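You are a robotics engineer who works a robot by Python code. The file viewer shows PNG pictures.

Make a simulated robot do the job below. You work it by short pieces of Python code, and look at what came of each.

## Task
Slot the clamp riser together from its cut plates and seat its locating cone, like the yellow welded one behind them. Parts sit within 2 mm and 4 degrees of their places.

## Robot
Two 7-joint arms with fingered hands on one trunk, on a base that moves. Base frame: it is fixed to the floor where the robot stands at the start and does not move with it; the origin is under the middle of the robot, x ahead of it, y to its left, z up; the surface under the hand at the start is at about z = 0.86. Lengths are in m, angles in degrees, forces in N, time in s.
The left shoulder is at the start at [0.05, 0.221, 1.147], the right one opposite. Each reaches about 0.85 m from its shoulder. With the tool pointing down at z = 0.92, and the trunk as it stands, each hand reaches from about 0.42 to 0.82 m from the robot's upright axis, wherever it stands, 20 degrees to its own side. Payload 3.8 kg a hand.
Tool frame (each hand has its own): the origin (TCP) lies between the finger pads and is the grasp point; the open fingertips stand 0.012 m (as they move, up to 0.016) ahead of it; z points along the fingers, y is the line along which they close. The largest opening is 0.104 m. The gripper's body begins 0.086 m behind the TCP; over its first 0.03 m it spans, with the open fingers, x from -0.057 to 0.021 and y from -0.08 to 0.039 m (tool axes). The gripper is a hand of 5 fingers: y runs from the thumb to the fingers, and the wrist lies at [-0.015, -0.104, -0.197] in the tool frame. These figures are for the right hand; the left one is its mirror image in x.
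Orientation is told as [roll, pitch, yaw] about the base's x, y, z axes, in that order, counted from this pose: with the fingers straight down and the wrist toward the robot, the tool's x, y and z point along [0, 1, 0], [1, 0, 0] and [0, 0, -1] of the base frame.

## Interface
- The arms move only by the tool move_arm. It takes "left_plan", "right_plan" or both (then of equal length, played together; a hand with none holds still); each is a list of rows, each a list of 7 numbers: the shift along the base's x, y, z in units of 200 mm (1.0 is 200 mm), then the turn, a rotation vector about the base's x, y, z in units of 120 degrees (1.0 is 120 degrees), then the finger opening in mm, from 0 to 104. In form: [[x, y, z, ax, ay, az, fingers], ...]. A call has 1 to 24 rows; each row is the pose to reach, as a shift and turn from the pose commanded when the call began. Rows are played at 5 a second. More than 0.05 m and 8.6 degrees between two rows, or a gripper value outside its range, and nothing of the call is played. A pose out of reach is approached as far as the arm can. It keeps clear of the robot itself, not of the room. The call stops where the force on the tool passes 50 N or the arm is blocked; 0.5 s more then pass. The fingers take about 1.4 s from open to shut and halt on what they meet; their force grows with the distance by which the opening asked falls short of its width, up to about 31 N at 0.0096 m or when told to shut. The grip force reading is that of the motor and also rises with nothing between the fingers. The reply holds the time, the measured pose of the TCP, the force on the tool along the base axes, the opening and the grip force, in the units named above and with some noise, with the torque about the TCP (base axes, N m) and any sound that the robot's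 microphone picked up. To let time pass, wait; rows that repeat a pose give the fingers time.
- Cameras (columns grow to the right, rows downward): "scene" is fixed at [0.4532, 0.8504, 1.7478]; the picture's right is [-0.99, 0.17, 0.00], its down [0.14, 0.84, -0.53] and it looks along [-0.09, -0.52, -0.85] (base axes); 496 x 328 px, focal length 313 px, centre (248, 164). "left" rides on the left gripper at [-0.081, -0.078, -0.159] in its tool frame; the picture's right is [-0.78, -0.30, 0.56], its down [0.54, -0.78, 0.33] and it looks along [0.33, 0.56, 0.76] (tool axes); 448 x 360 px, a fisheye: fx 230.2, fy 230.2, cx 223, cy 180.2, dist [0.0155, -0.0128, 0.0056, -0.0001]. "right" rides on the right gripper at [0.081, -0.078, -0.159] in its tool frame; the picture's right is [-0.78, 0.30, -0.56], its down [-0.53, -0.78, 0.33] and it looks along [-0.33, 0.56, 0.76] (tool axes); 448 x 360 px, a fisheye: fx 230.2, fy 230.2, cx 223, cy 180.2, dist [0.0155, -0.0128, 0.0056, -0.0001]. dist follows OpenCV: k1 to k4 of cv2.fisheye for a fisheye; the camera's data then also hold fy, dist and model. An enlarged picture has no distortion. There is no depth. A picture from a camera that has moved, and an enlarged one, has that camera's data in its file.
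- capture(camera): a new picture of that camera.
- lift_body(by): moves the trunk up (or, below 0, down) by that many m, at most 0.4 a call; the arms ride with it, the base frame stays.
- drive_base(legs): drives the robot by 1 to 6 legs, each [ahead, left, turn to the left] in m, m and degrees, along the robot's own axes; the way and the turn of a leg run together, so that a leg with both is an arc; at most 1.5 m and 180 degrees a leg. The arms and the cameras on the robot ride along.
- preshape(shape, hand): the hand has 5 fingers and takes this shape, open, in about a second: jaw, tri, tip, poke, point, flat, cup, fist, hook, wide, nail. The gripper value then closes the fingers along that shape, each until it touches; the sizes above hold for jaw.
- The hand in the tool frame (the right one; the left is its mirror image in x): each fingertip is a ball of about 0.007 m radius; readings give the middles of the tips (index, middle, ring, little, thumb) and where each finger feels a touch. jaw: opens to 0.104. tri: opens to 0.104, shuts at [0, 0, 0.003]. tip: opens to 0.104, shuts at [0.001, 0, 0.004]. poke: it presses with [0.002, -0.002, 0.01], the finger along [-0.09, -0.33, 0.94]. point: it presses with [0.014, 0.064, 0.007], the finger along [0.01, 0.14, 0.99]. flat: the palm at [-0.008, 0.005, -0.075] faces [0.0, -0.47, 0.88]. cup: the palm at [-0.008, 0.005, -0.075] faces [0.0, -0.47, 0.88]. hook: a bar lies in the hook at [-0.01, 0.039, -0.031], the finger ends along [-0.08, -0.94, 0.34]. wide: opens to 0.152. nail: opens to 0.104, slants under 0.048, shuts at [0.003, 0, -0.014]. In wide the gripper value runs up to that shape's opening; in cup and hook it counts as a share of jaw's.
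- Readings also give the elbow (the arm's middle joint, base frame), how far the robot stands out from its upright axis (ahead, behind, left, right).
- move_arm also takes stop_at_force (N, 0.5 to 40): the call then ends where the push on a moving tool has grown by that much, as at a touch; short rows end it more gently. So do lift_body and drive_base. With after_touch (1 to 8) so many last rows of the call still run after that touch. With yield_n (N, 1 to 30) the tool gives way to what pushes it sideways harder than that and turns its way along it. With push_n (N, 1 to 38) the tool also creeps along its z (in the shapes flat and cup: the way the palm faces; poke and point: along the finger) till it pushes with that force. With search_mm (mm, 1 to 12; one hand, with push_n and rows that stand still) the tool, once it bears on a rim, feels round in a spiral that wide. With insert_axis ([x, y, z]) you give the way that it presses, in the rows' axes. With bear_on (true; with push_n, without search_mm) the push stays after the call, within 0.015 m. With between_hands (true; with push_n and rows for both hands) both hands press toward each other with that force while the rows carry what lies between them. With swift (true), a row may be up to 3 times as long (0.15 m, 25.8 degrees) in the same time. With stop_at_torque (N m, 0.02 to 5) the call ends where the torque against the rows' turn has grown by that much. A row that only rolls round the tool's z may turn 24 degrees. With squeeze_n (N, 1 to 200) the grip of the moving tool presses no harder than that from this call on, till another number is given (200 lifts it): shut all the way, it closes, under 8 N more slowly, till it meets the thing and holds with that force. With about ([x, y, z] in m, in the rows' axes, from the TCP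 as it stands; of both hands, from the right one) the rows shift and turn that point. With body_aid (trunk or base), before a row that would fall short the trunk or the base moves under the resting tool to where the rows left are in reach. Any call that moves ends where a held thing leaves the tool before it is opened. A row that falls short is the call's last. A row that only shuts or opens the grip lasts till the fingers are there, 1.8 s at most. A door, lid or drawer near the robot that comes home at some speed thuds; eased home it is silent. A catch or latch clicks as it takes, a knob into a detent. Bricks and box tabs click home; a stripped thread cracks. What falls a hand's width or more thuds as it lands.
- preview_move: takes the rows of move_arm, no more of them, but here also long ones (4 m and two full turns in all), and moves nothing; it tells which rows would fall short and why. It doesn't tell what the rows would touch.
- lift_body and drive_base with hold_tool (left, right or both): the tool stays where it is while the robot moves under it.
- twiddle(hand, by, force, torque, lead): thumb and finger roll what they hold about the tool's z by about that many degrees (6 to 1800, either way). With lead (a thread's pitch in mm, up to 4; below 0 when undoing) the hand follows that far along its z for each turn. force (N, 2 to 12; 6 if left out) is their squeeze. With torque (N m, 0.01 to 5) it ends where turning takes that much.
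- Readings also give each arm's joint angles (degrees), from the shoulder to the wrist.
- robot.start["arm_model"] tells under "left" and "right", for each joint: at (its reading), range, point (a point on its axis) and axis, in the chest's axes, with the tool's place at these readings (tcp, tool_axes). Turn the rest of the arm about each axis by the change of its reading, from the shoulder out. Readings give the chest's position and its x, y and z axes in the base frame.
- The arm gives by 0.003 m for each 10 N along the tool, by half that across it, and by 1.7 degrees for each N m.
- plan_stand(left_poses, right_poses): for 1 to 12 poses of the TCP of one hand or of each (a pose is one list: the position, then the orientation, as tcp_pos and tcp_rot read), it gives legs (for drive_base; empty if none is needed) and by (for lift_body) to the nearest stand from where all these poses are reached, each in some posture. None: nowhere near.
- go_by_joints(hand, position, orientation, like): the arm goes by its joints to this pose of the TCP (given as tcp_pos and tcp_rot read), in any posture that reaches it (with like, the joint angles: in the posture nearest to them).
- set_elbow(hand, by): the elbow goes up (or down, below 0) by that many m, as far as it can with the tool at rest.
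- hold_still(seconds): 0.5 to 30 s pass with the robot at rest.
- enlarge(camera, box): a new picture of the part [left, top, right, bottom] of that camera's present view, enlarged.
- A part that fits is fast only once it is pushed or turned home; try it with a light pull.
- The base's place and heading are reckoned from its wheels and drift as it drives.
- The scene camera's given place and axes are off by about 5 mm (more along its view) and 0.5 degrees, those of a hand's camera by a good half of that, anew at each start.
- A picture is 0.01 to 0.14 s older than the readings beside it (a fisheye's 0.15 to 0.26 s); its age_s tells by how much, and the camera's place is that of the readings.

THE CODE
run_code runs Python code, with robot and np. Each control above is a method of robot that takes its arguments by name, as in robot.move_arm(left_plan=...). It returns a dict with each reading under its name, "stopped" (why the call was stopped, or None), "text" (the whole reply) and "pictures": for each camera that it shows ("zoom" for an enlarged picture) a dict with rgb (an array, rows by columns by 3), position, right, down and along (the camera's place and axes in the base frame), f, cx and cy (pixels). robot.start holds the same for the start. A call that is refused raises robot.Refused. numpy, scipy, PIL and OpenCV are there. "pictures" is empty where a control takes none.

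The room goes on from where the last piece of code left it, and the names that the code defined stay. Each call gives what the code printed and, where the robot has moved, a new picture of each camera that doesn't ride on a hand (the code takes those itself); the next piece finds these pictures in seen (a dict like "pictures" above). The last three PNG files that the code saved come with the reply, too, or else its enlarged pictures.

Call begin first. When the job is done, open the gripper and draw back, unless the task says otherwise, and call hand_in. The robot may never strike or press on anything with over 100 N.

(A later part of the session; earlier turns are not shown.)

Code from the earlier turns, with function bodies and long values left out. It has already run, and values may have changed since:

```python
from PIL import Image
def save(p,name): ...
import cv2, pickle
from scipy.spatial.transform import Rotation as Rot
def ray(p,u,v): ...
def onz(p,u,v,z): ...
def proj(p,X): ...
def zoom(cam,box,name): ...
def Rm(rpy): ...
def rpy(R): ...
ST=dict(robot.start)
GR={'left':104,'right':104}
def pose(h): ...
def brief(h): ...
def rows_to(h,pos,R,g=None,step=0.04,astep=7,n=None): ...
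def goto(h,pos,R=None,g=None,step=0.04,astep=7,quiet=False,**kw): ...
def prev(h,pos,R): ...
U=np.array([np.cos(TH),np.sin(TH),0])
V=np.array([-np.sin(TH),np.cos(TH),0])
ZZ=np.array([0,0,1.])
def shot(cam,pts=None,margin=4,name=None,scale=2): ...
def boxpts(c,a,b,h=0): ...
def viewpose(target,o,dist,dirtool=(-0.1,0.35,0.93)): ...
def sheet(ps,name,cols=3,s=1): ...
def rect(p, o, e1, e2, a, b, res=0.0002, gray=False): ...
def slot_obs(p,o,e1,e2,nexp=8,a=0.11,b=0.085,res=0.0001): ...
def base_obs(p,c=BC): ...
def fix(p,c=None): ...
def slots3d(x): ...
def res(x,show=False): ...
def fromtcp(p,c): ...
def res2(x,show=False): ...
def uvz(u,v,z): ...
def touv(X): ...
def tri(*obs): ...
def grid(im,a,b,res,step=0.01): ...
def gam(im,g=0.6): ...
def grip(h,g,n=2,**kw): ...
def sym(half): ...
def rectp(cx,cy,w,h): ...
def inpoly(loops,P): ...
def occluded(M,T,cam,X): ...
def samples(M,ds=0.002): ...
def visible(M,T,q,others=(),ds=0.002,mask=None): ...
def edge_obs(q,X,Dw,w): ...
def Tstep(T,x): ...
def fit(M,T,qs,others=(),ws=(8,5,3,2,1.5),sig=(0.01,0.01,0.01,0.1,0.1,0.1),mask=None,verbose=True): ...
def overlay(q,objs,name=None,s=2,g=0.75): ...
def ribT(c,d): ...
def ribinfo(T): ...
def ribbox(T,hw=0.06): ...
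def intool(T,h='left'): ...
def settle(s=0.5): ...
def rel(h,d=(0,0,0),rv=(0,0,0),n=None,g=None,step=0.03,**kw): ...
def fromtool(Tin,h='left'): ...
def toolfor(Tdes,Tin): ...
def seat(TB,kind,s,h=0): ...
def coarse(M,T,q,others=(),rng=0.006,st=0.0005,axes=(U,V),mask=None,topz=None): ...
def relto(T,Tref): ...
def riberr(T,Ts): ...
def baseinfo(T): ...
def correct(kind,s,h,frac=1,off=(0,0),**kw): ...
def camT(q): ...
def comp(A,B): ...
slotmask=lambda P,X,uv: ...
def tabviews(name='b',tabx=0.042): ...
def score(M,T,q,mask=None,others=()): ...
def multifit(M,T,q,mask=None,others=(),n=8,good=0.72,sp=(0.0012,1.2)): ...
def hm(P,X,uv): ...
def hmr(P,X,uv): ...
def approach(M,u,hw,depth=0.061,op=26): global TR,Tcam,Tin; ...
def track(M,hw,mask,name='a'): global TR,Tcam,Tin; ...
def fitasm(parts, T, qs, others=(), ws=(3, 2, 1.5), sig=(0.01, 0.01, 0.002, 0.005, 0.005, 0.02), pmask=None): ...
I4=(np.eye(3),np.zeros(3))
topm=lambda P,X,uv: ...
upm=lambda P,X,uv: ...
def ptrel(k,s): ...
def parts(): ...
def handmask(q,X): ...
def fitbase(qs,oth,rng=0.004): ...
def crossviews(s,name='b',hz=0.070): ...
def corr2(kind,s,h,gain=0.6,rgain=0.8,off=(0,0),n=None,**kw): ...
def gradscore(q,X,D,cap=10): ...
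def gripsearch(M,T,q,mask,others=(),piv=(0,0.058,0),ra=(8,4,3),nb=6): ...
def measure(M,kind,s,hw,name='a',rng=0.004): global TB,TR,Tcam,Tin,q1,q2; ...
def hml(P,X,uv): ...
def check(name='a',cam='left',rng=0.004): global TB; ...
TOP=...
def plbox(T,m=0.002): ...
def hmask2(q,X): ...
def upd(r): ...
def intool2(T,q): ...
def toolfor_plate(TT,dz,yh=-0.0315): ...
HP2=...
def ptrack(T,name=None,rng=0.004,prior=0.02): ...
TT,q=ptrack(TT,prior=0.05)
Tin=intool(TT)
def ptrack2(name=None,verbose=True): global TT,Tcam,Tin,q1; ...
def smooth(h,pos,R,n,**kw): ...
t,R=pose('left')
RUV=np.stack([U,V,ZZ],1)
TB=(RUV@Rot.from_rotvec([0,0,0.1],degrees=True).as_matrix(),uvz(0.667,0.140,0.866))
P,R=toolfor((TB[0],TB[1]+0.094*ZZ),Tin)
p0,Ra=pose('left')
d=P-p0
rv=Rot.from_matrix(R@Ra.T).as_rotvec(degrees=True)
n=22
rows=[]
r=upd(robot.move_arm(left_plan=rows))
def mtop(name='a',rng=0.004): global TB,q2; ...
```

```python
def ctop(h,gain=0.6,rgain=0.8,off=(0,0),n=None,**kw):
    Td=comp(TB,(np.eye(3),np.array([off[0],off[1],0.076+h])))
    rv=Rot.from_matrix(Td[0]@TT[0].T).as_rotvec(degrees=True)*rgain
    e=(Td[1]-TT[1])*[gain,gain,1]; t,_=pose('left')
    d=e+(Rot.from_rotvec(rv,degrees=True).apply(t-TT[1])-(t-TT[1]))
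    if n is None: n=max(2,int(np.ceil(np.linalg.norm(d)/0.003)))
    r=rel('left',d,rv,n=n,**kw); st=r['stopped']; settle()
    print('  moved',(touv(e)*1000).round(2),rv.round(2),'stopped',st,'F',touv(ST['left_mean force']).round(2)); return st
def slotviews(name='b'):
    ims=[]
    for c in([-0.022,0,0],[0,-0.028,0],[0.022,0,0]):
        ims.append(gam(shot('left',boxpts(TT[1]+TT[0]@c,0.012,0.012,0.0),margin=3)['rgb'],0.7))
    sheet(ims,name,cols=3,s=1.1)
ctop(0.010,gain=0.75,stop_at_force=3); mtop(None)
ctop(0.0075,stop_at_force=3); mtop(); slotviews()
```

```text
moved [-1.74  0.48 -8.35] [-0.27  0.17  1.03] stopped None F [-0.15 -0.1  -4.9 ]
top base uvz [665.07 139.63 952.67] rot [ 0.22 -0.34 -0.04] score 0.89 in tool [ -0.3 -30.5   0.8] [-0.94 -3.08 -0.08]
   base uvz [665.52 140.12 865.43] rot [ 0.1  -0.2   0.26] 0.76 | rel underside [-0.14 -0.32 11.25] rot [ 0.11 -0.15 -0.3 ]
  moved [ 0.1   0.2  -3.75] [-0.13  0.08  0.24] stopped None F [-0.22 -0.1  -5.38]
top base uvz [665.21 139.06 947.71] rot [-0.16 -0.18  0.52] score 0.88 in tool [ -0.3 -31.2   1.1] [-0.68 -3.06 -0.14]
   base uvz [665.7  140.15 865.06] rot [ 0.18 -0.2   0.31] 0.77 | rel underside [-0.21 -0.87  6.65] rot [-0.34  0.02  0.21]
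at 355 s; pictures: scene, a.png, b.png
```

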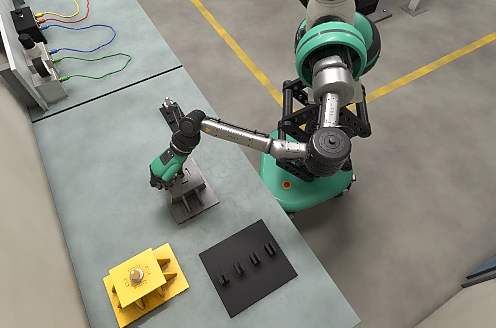

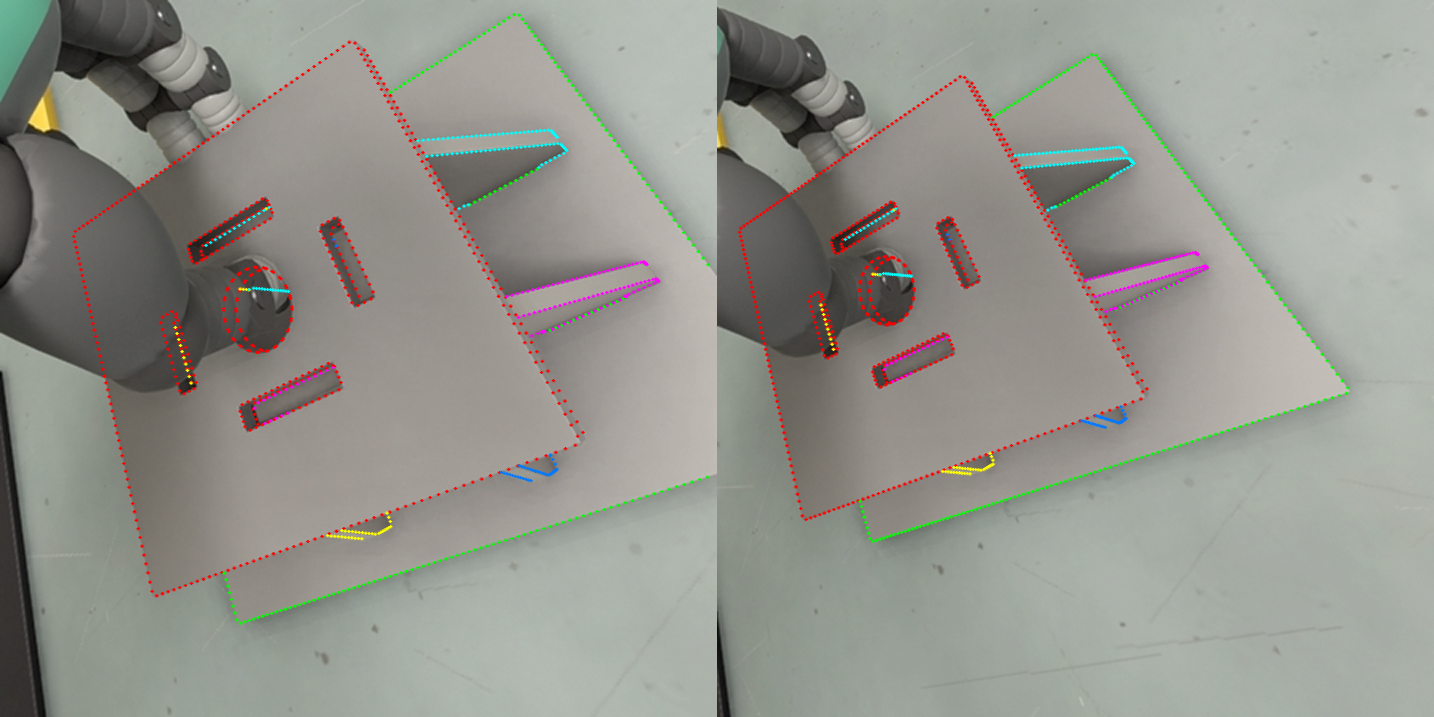

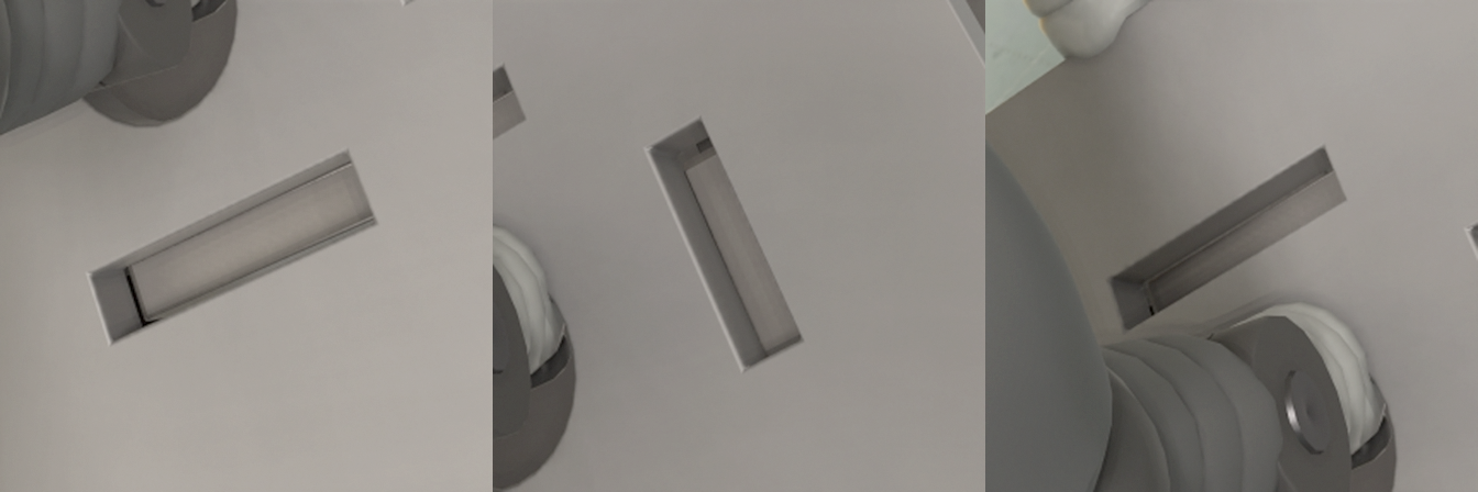

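```python
rel('left',0.0004*V+0.0001*U,n=1)
r=rel('left',-0.004*ZZ,n=4,stop_at_force=4); print(r['stopped']); settle(); print(touv(ST['left_mean force']),ST['left_ft_torque'])
mtop(None); slotviews()
```

```text
None
[-1.4762 -0.0174 -5.22  ] [0.04, -0.13, -0.02]
top base uvz [665.99 140.48 944.51] rot [-0.47 -0.21  0.37] score 0.82 in tool [ -0.3 -31.1   1.2] [-0.9  -3.47 -0.09]
   base uvz [665.52 140.55 865.72] rot [ 0.14 -0.1   0.31] 0.79 | rel underside [0.62 0.06 2.79] rot [-0.61 -0.11  0.06]
at 357 s; pictures: scene, b.png
```

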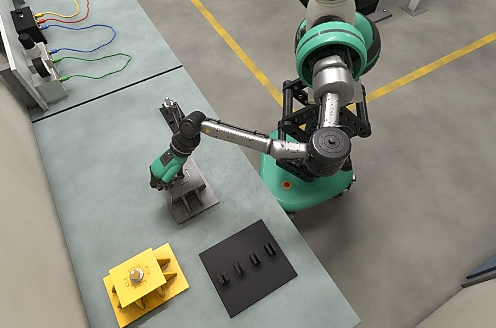

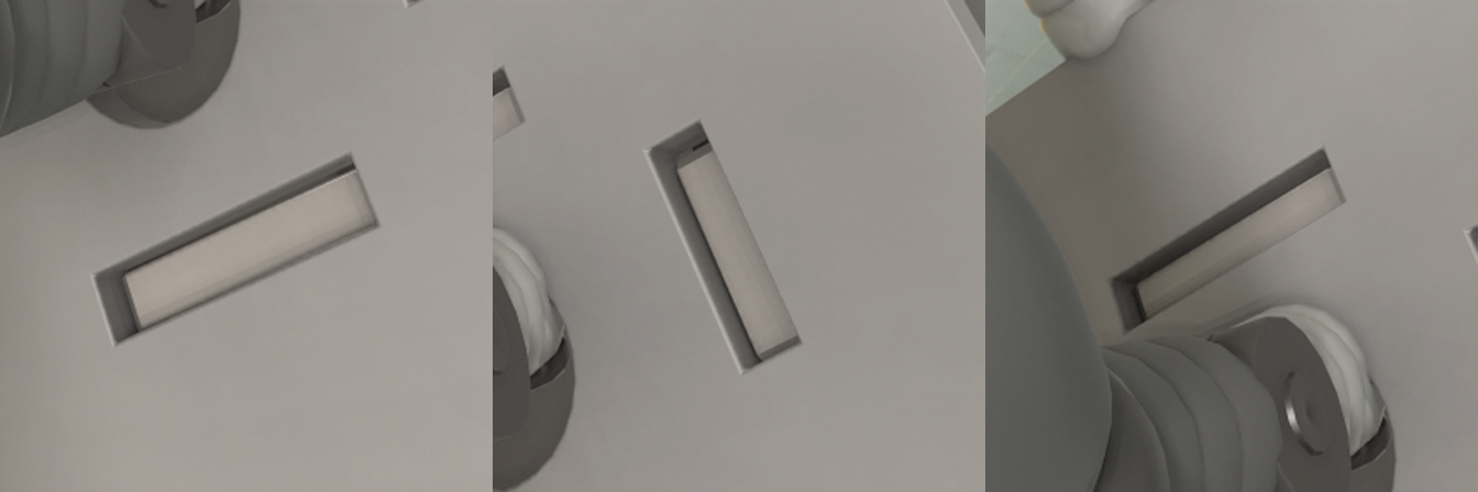

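```python
r=rel('left',-0.005*ZZ-0.0004*U,n=5,stop_at_force=7); print(r['stopped']); settle(); print(touv(ST['left_mean force']),ST['left_ft_torque'])
mtop(None); slotviews()
```

```text
None
[ 1.7536 -0.4013 -0.97  ] [0.06, -0.13, 0.01]
top base uvz [664.45 141.08 941.26] rot [0.21 0.14 0.39] score 0.79 in tool [ -0.5 -30.9   0.7] [-0.46 -2.79 -0.  ]
   base uvz [664.71 141.41 865.18] rot [ 0.15 -0.15  0.32] 0.77 | rel underside [-0.1  -0.12  0.07] rot [0.06 0.29 0.07]
at 359 s; pictures: scene, b.png
```

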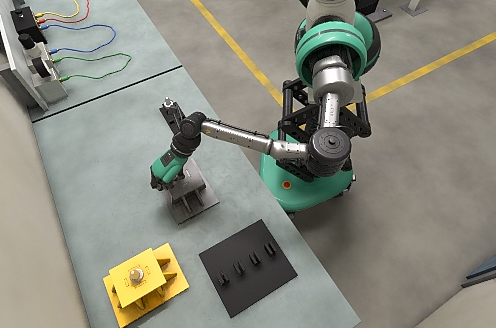

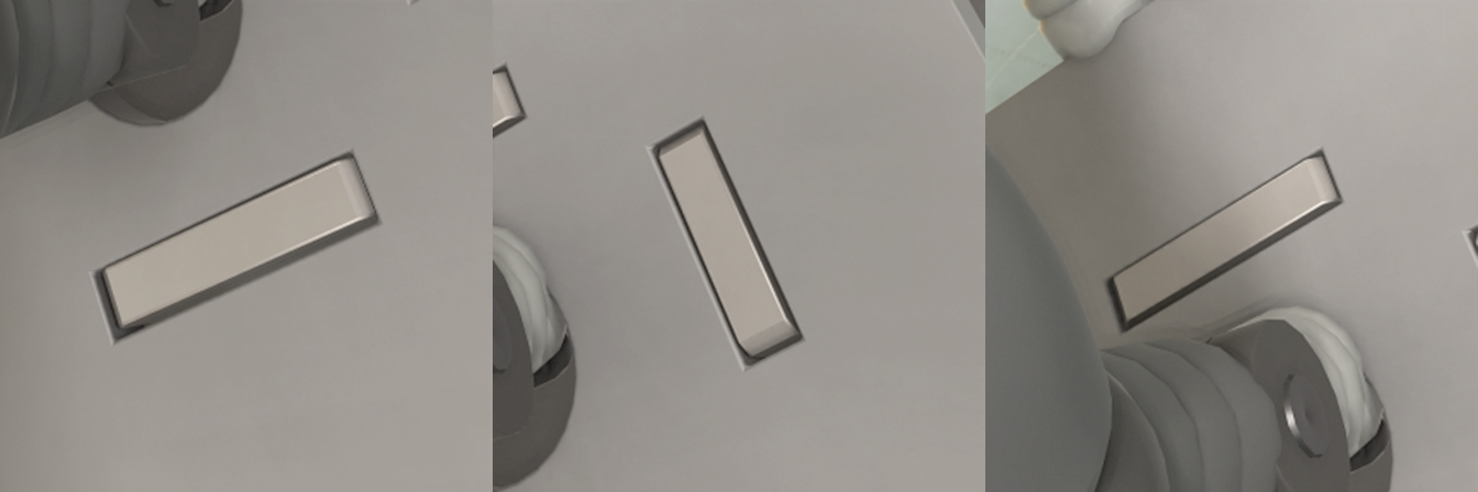

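```python
rel('left',-0.0005*ZZ+0.0004*U,n=1)
GR['left']=43; upd(robot.move_arm(left_plan=[[0,0,0,0,0,0,g] for g in (24,30,36,43,43)])); settle(); brief('left'); print(ST['left_mean force'],ST['left_fingertips'],ST.get('left_touch'))
TT,q=ptrack(TT)
r=rel('left',0.016*ZZ,n=8,stop_at_force=2.5); print(r['stopped']); settle(); print(ST['left_mean force'],ST.get('left_touch'))
if not r['stopped']:
    rel('left',0.03*ZZ,n=2); goto('left',uvz(0.655,0.21,1.03),[0,0,21]); settle()
    TT,q=ptrack(TT); q2=fix(shot('left',np.r_[boxpts(TB[1],0.07,0.095,0.0),plbox(TT)],margin=2,name='a'))
    TB,sb=fitbase([q,q2],[(TOP,TT)]); R,t=relto(TT,comp(TB,(np.eye(3),np.array([0,0,0.076])))); print(baseinfo(TB),sb,t*1000,Rot.from_matrix(R).as_rotvec(degrees=True))
```

```text
left t 363.0 pos [0.5972, 0.384, 0.9436] rot [3.0, 0.8, 21.7] F [-0.4, 0.1, 0.2] T [-0.01, 0.02, 0.0] gap 0.044 gf 0.0 stopped None
[0.03, 0.19, -0.2] [[-0.0089, 0.0292, 0.0041], [0.009, 0.0285, 0.0044], [0.0254, -0.0073, -0.0554], [0.0362, -0.0086, -0.0615], [-0.0005, -0.0296, 0.0028]] None
base uvz [665.35 140.27 941.18] rot [0.16 0.   0.37] score 0.78 in tool [ -0.6 -30.6   0.9] [-0.8  -2.84  0.11]
None
[0.31, -0.48, -0.16] None
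left t 367.5 pos [0.5304, 0.4341, 1.0302] rot [0.2, -0.4, 20.9] F [-0.4, 0.1, 0.3] T [-0.01, 0.0, -0.01] gap 0.044 gf 0.2 stopped None
base uvz [665.2  140.26 941.08] rot [0.86 0.24 0.37] score 0.77 in tool [-71.5  13.5  86.8] [ 0.44  0.66 -0.47]
base uvz [665.59 140.55 864.56] rot [ 0.09 -0.07  0.38] 0.7493774878574899 [-0.3017 -0.1694  0.5167] [ 0.7677  0.3132 -0.0059]
at 368 s; pictures: scene, a.png
```

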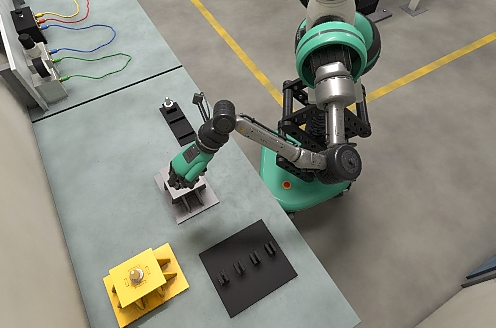

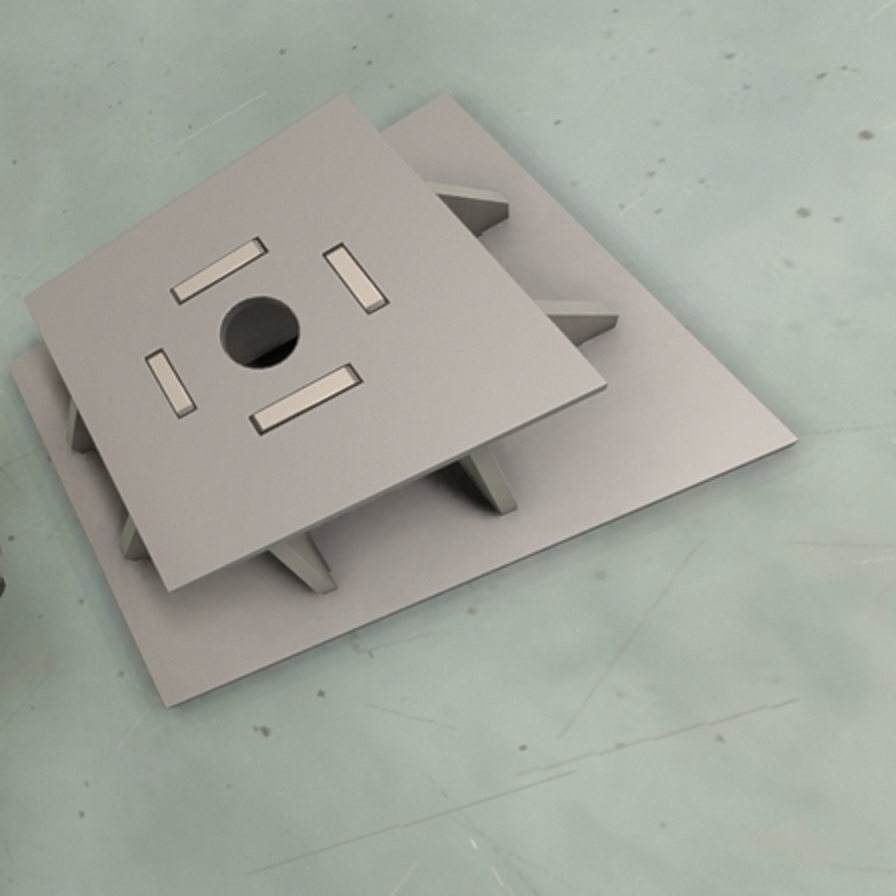

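```python
CONE0=uvz(0.575,-0.192,0.883)
goto('left',uvz(0.60,0.05,1.03),[0,0,21]); goto('left',uvz(0.53,-0.12,0.99),[0,-15,15]); settle(); print(ST['left_joint angles'])
CV=[fix(shot('left',boxpts(CONE0,0.022,0.022,0.045),name='b'))]
goto('left',uvz(0.58,-0.12,0.985),[0,0,21]); settle(); print(ST['left_joint angles'])
CV.append(fix(shot('left',boxpts(CONE0,0.022,0.022,0.045),name='c')))
def revolve(prof,c,axis=ZZ,n=48):
    a=np.cross(axis,V); a/=np.linalg.norm(a); b=np.cross(axis,a); th=np.linspace(0,2*np.pi,n,endpoint=False)
    return [c+axis*z+r*(np.cos(th)[:,None]*a+np.sin(th)[:,None]*b) for r,z in prof]
def conov(q,c,prof,axis=ZZ,s=2):
    im=cv2.resize(gam(q['rgb'],0.8),None,fx=s,fy=s,interpolation=cv2.INTER_CUBIC)
    for X in revolve(prof,c,axis):
        for u,v in proj(q,X)*s-0.5: cv2.circle(im,(int(u*8),int(v*8)),10,(255,0,0),-1,cv2.LINE_AA,3)
    return im
PROF=[(0.016,0),(0.016,0.008),(0.010,0.008),(0.010,0.028),(0.004,0.041)]
sheet([conov(q,CONE0,PROF,s=1.5) for q in CV],'a',cols=2)
```

```text
left t 369.5 pos [0.5431, 0.2635, 1.0301] rot [0.3, 0.0, 20.5] F [-0.1, -0.1, 0.7] T [0.0, 0.03, 0.03] gap 0.044 gf 0.0 stopped None
left t 371.2 pos [0.5389, 0.0802, 0.9899] rot [-0.3, -15.0, 15.3] F [0.2, 0.9, -0.5] T [0.03, 0.0, -0.01] gap 0.044 gf 0.0 stopped None
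[-37.5, 134.0, 44.3, 129.6, 55.3, -79.8, 114.9]
left t 373.0 pos [0.5833, 0.0951, 0.9864] rot [-0.5, -0.2, 21.0] F [0.3, -0.1, -0.9] T [0.03, 0.01, -0.04] gap 0.044 gf 0.0 stopped None
[-40.7, 133.1, 46.8, 112.0, 73.0, -72.8, 99.1]
at 373 s; pictures: scene, b.png, c.png, a.png
```

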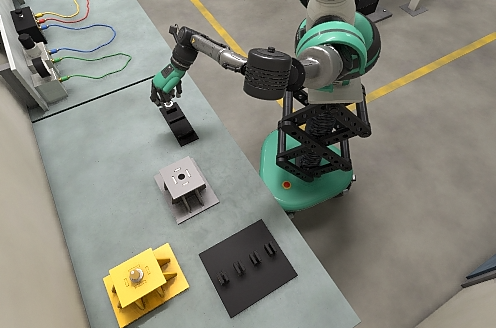

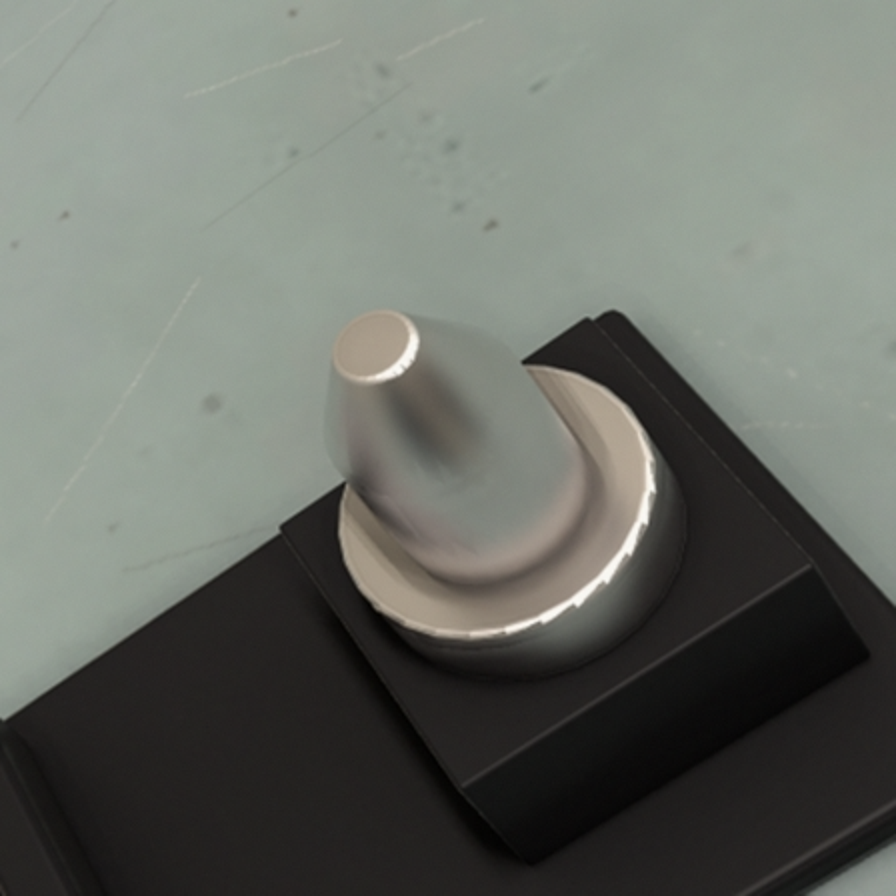

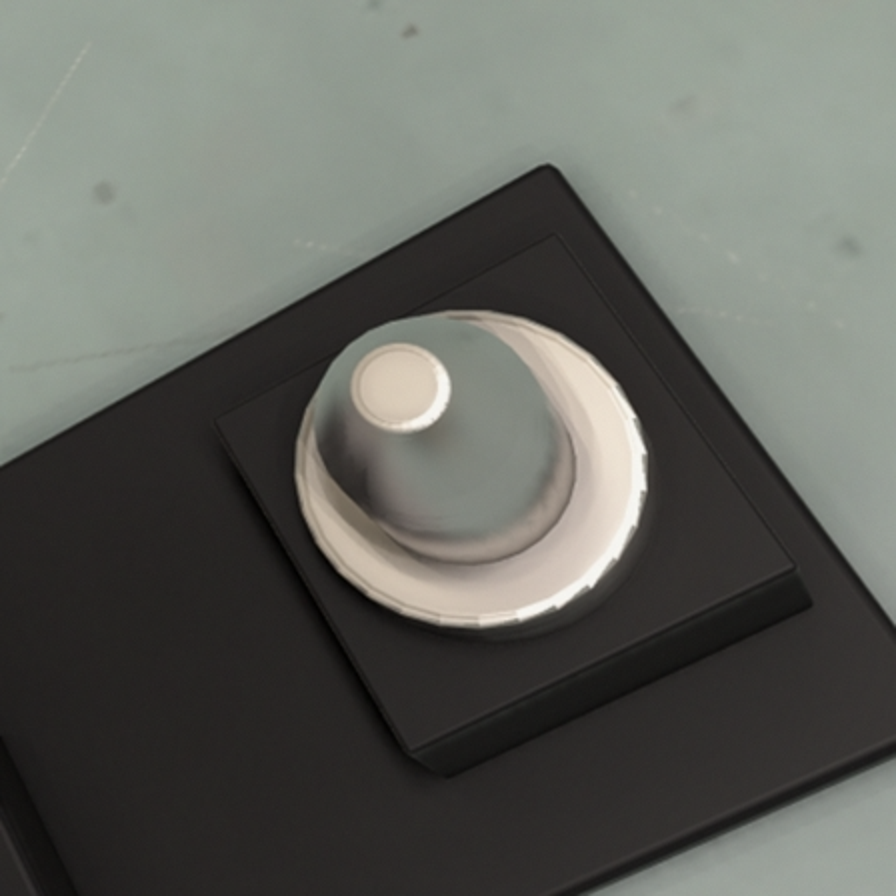

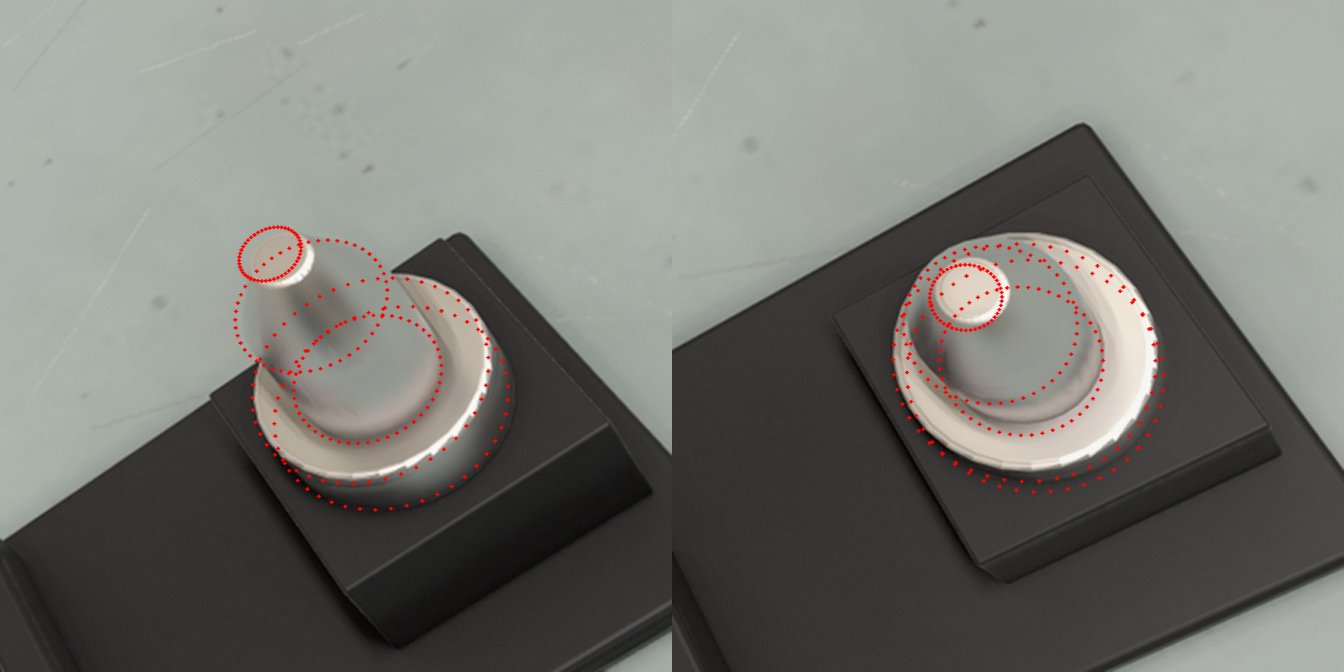

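```python
def ngon(r,n=32): return np.array([(r*np.cos(a),r*np.sin(a)) for a in np.linspace(0,2*np.pi,n,endpoint=False)])
FL=dict(loops=[ngon(0.016,48)],z=(0,0.0076),minl=0.0); BODY=dict(loops=[ngon(0.0102)],z=(0.008,0.029),minl=0.0); TIP=dict(loops=[ngon(0.0041,16)],z=(0.0395,0.0397),minl=0.0)
CP=[(FL,I4,lambda P,X,uv:P[:,2]>0.005),(BODY,I4,lambda P,X,uv:P[:,2]>1),(TIP,I4,lambda P,X,uv:P[:,2]>0.0396)]
PROF=[(0.016,0),(0.016,0.0076),(0.010,0.008),(0.0041,0.0397)]
def conefit(T,q,rng=0.004,sig=(0.01,0.01,0.0015,0.01,0.01,0.001),hm=True):
    X=[];D=[]
    for i in(0,2):
        P,Dd,_,_=visible(CP[i][0],T,q,[(BODY,T)] if i==0 else [],mask=CP[i][2]); X.append(P@T[0].T+T[1]); D.append(Dd@T[0].T)
    X=np.concatenate(X); D=np.concatenate(D)
    if hm: k=hmask2(q,X); X=X[k]; D=D[k]
    o=max(((gradscore(q,X+a*U+b*V,D,cap=25),a,b) for a in np.arange(-rng,rng+1e-9,0.0003) for b in np.arange(-rng,rng+1e-9,0.0003)))
    T=(T[0],T[1]+o[1]*U+o[2]*V)
    return fitasm(CP,T,[q],ws=(6,4,3),sig=sig,pmask=hmask2 if hm else None)
TCN=(RUV,CONE0)
for q in CV:
    T,s=conefit(TCN,q); print(baseinfo(T),s)
TCN=(RUV,T[1])
grip('left',40)
goto('left',TCN[1]+0.075*ZZ,[0,0,21]); goto('left',TCN[1]+0.056*ZZ,[0,0,21],stop_at_force=3); settle()
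def ctrack(name='a',**kw):
    global TCN,qc
    qc=fix(shot('left',boxpts(TCN[1]-0.015*ZZ,0.022,0.022,0.06))); T,s=conefit(TCN,qc,**kw); TCN=T
    print('cone',baseinfo(T),'%.2f'%s,'in tool',(intool2(T,qc)*1000).round(1))
    if name: Image.fromarray(conov(qc,T[1],PROF,T[0][:,2])).save(name+'.png')
ctrack(); print(ST['left_joint angles'])
```

```text
base uvz [ 576.31 -192.61  882.38] rot [ 0.01 -1.8   0.  ] 0.46634716579664603
base uvz [ 576.08 -192.88  884.46] rot [ 0.17 -1.05 -0.  ] 0.7545344341290044
left t 375.2 pos [0.6071, 0.0313, 0.9583] rot [0.5, 0.1, 20.9] F [-0.9, 0.1, 0.5] T [0.01, 0.0, 0.01] gap 0.0406 gf 0.0 stopped None
left t 376.5 pos [0.6067, 0.0305, 0.9414] rot [-0.1, -0.1, 20.9] F [0.3, -0.4, 0.1] T [-0.01, -0.03, 0.0] gap 0.0406 gf 0.0 stopped None
cone base uvz [ 575.38 -192.61  881.84] rot [ 0.64 -1.02  0.  ] 0.60 in tool [-0.2 -0.3 57. ]
[-51.8, 146.5, 50.8, 100.4, 72.9, -70.6, 104.4]
at 377 s; pictures: scene, a.png
```

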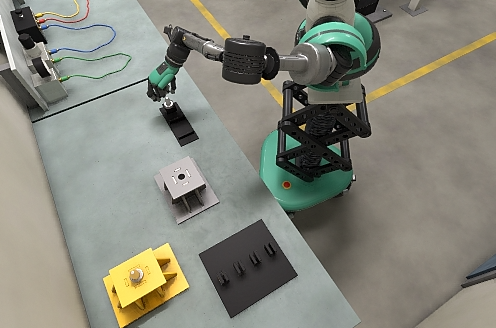

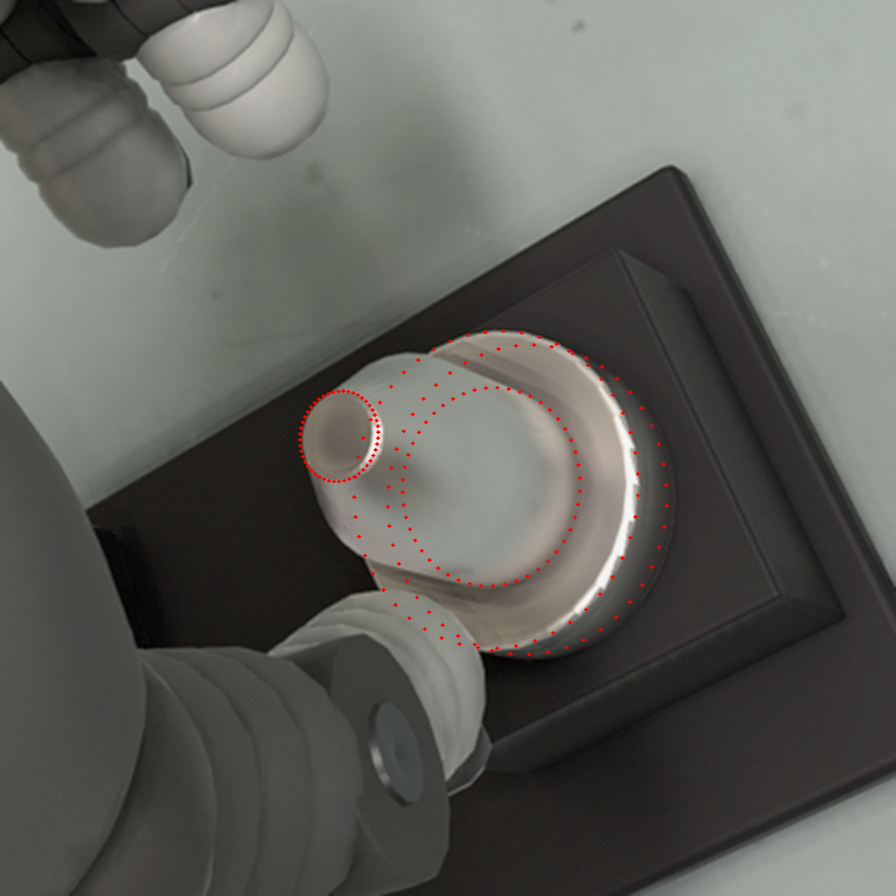

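```python
print(prev('left',pose('left')[0]-0.036*ZZ,pose('left')[1]).split('\n')[0])
r=rel('left',-0.030*ZZ,n=6,stop_at_force=2.5); print(r['stopped']); settle(); TCN=(RUV,np.r_[TCN[1][:2],0.883]); ctrack(None,sig=(0.01,0.01,0.0008,0.003,0.003,0.001))
e=intool2(TCN,qc)-[0,0.001,0.022]; t,R=pose('left')
r=rel('left',R@(e*[0.7,0.7,0.9]),n=3,stop_at_force=2.5); print(r['stopped']); settle(); ctrack(sig=(0.01,0.01,0.0008,0.003,0.003,0.001)); print(ST['left_joint angles'],ST.get('left_touch'))
```

```text
every row is in reach
None
cone base uvz [ 576.22 -191.2   883.59] rot [0.03 0.04 0.  ] 0.44 in tool [ 2.5 -0.7 24.8]
None
cone base uvz [ 575.25 -193.08  884.42] rot [0.13 0.03 0.  ] 0.49 in tool [-0.7  0.1 21.8]
[-56.2, 146.6, 51.1, 100.2, 68.9, -69.9, 107.0] None
at 381 s; pictures: scene, a.png
```

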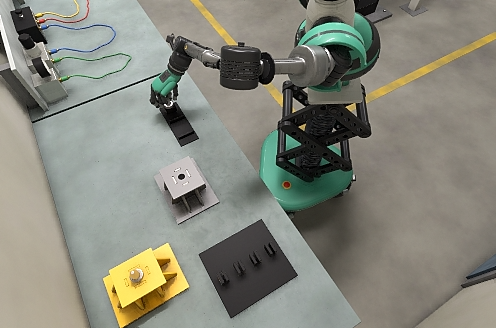

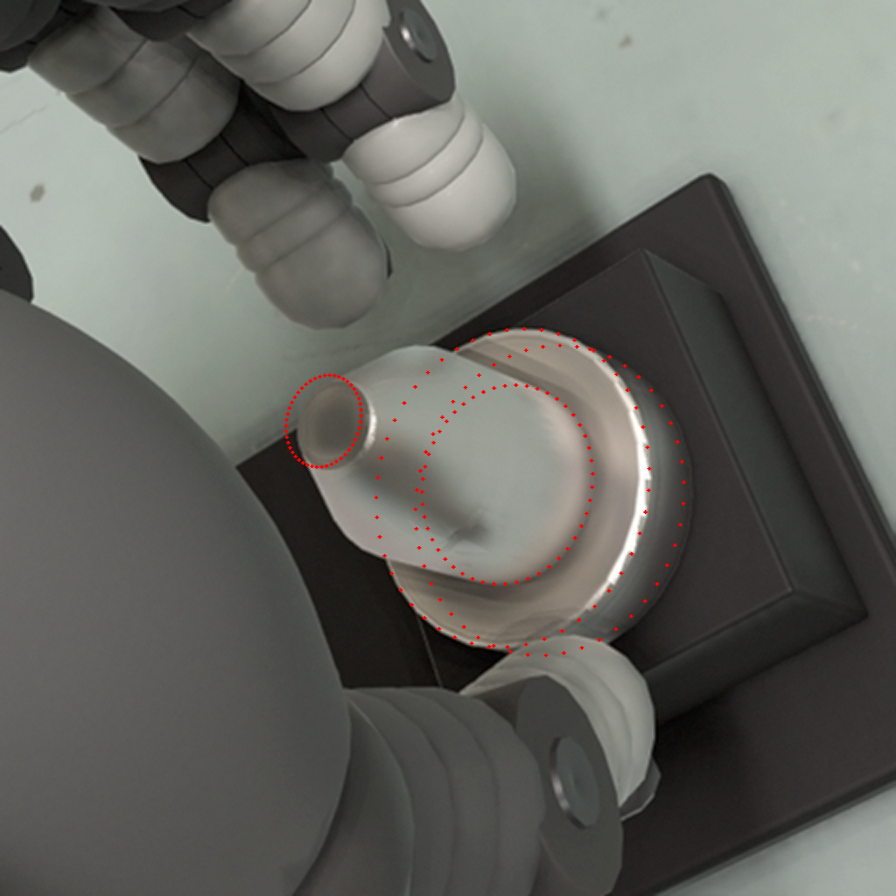

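```python
TIP=dict(loops=[ngon(0.0041,16)],z=(0.0376,0.0378),minl=0.0); CP[2]=(TIP,I4,lambda P,X,uv:P[:,2]>0.0377); PROF[3]=(0.0041,0.0378)
grip('left',26,squeeze_n=16); print(ST.get('left_touch'))
GR['left']=5; upd(robot.move_arm(left_plan=[[0,0,0,0,0,0,g] for g in (21,16,10,5,5)],squeeze_n=16)); settle(); brief('left'); print(ST['left_mean force'],ST['left_fingertips'],ST.get('left_touch'))
shot('left',None,name='b'); ctrack(sig=(0.01,0.01,0.0008,0.02,0.02,0.001))
```

```text
None
left t 384.3 pos [0.6052, 0.0285, 0.9088] rot [0.0, 0.0, 21.0] F [-1.9, -0.7, 0.6] T [0.02, -0.03, 0.03] gap 0.0152 gf 14.4 stopped None
[-1.14, -0.1, -0.51] [[-0.0094, 0.0125, 0.0039], [0.009, 0.0139, 0.0027], [0.0251, -0.0055, -0.065], [0.0369, -0.0058, -0.07], [-0.0014, -0.0126, 0.0022]] [[-0.0049, 0.0077, 0.0028], [0.0057, 0.0093, 0.0031], None, None, [0.0004, -0.0086, 0.0019]]
cone base uvz [ 576.93 -193.25  884.94] rot [-0.09  0.65 -0.  ] 0.42 in tool [-0.9  2.1 21.4]
at 384 s; pictures: scene, b.png, a.png
```

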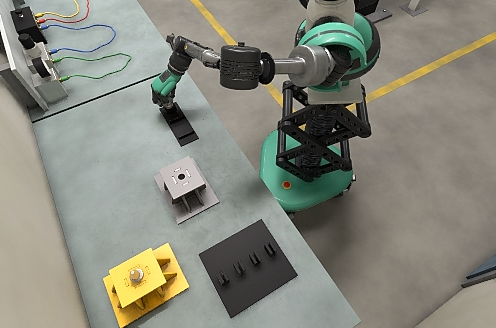

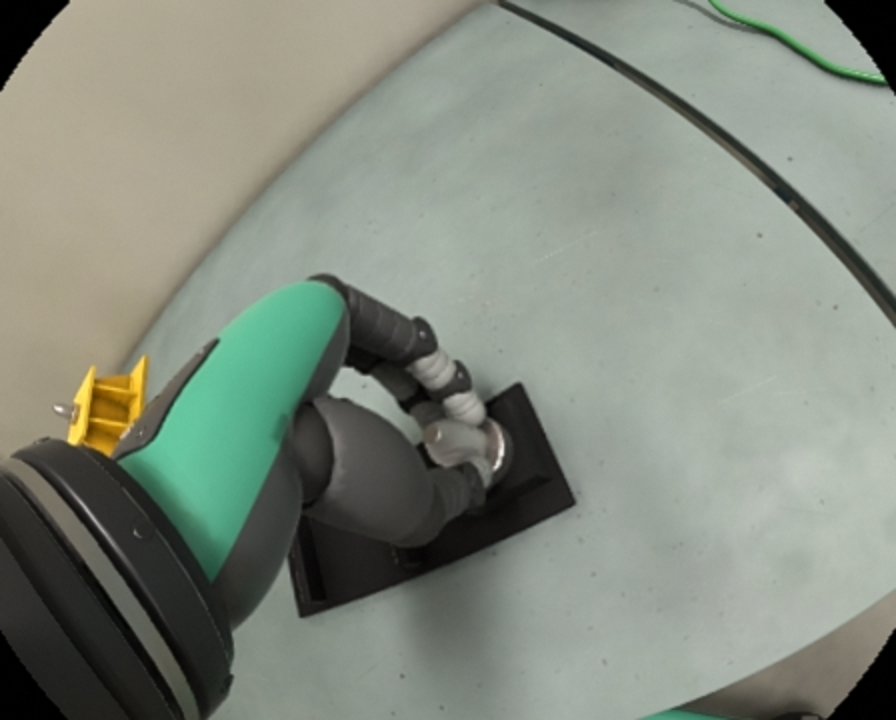

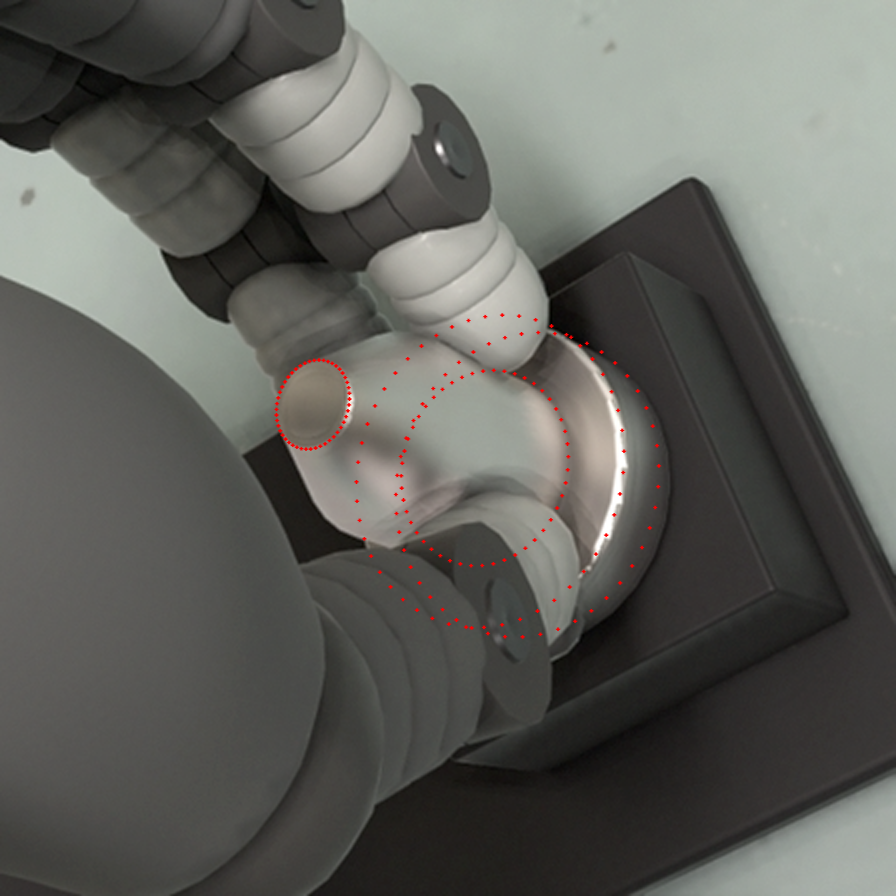

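```python
HP2=np.array([(0,120),(160,133),(212,146),(240,185),(244,208),(236,214),(212,208),(198,196),(184,192),(187,200),(208,220),(214,234),(236,229),(247,233),(246,250),(222,270),(205,276),(150,264),(120,310),(120,360),(0,360)],float); HANDPOLY=HP2
Tcam=relto(TCN,camT(qc)); Tin=intool(TCN)
def ctrack2(name='a'):
    global TCN,qc,Tcam,Tin
    qc=fix(shot('left',boxpts(fromtool(Tin)[1]-0.022*ZZ,0.022,0.022,0.065))); T=comp(camT(qc),Tcam)
    T,s=conefit(T,qc,rng=0.002,sig=(0.005,0.005,0.001,0.05,0.05,0.001)); TCN=T; Tcam=relto(T,camT(qc)); Tin=intool(T)
    print('cone',baseinfo(T),'%.2f'%s,'in tool',(intool2(T,qc)*1000).round(1))
    if name: Image.fromarray(conov(qc,T[1],PROF,T[0][:,2])).save(name+'.png')
r=rel('left',0.012*ZZ,n=6,stop_at_force=6); print(r['stopped']); settle(); print(ST['left_mean force'],ST.get('left_touch'))
if not r['stopped']:
    r=rel('left',0.022*ZZ,n=6,stop_at_force=5); print(r['stopped']); settle(); print(ST['left_mean force'],ST.get('left_touch'))
ctrack2(); shot('scene',boxpts(TCN[1]-0.04*ZZ,0.04,0.04,0.08),name='b');
```

```text
None
[0.35, 0.53, -1.67] [[-0.005, 0.0086, 0.003], [0.0058, 0.0107, 0.0032], None, None, [0.0, -0.0075, 0.0016]]
None
[-0.17, 0.01, -1.45] [[-0.0038, 0.0094, 0.0034], [0.0056, 0.0113, 0.0036], None, None, [0.0011, -0.0079, 0.0025]]
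cone base uvz [ 576.46 -192.58  919.02] rot [ 1.23  1.78 -0.01] 0.71 in tool [-0.6  1.8 21.5]
at 389 s; pictures: scene, a.png, b.png
```

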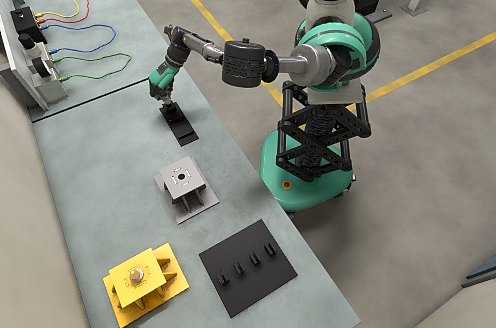

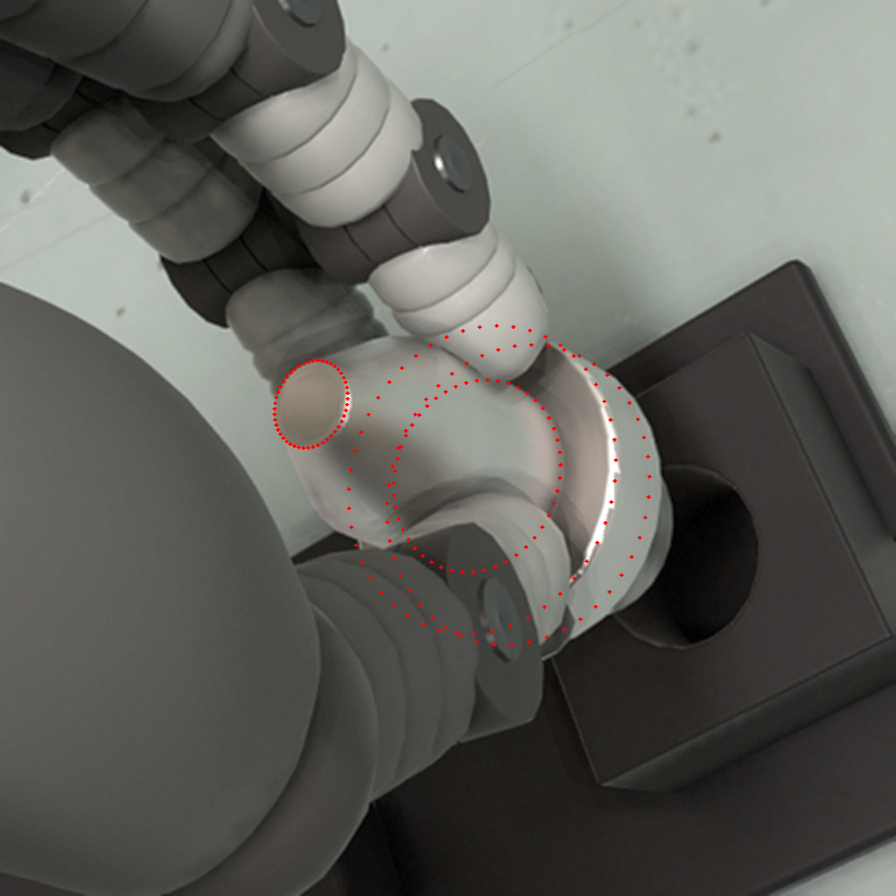

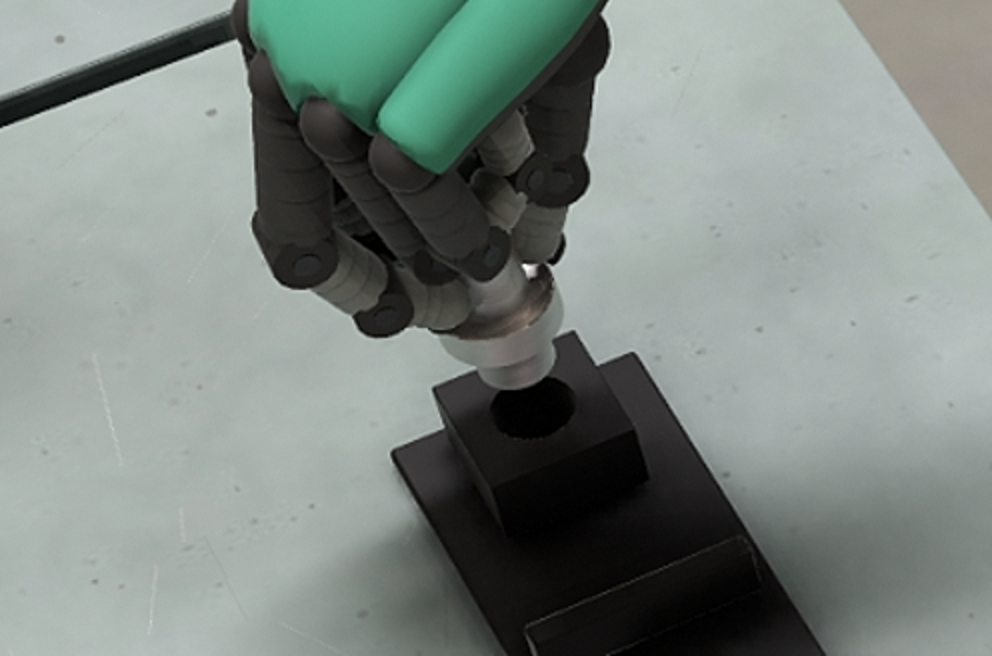

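```python
TTs=(TB[0],np.r_[TT[1][:2],0.9412])
t,R=pose('left'); smooth('left',t+0.07*ZZ,R,6)
P,R=toolfor((RUV,TTs[1]+0.045*ZZ),Tin); print(touv(P),rpy(R)); smooth('left',P,R,20); settle()
def mcone(name='a'):
    global TT,q2
    ctrack2(None)
    q2=fix(shot('left',plbox(TT,0.003))); occ=[(FL,TCN),(BODY,TCN),(SH,TCN)]
    mk=lambda P,X,uv:(P[:,2]>-1e-6)&hmask2(q2,X)
    T=coarse(TOP,(TTs[0],np.r_[TT[1][:2],0.9412]),q2,occ,rng=0.004,mask=mk)
    T=fit(TOP,T,[q2,qc],occ,mask=lambda P,X,uv:(P[:,2]>-1e-6)&hmask2(q2,X),ws=(4,3,2,1.5),sig=(0.01,0.01,0.003,0.006,0.006,0.02),verbose=False); TT=T
    R,t=relto(TCN,TT); print('  plate',baseinfo(T),'%.2f'%score(TOP,T,q2,mk,occ),'| flange',(t*1000).round(2),'shank end',((t+R@[0,0,-SHL])*1000).round(2),'tilt',Rot.from_matrix(R).as_rotvec(degrees=True).round(2))
    if name:
        a=overlay(q2,[(TOP,TT)]+occ,s=1.5); b=conov(qc,TCN[1],PROF+[(0.010,-SHL)],TCN[0][:,2],s=1.5); sheet([a,b],name,cols=2)
    return R,t
SHL=0.016; SH=dict(loops=[ngon(0.010)],z=(-SHL,0),minl=0.0)
P,R=toolfor((RUV,TTs[1]+0.028*ZZ),Tin); goto('left',P,R,step=0.005,stop_at_force=2.5); settle(); mcone(); shot('scene',boxpts(TT[1]-0.02*ZZ,0.04,0.04,0.08),name='b');
```

```text
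[0.6629 0.1423 1.0096] [-1.2216 -1.7869 21.032 ]
left t 396.4 pos [0.5679, 0.3735, 0.9922] rot [-1.7, -1.8, 20.8] F [-0.2, 0.3, -1.9] T [0.0, -0.02, 0.01] gap 0.0142 gf 16.4 stopped None
cone base uvz [666.7  141.34 970.1 ] rot [-0.54  0.06 -0.19] 0.58 in tool [ 0.2  1.6 21.1]
  plate base uvz [666.11 140.15 942.83] rot [0.06 0.01 0.36] 0.74 | flange [ 0.6   1.22 27.27] shank end [ 0.59  1.05 11.27] tilt [-0.6   0.05 -0.55]
at 397 s; pictures: scene, a.png, b.png
```

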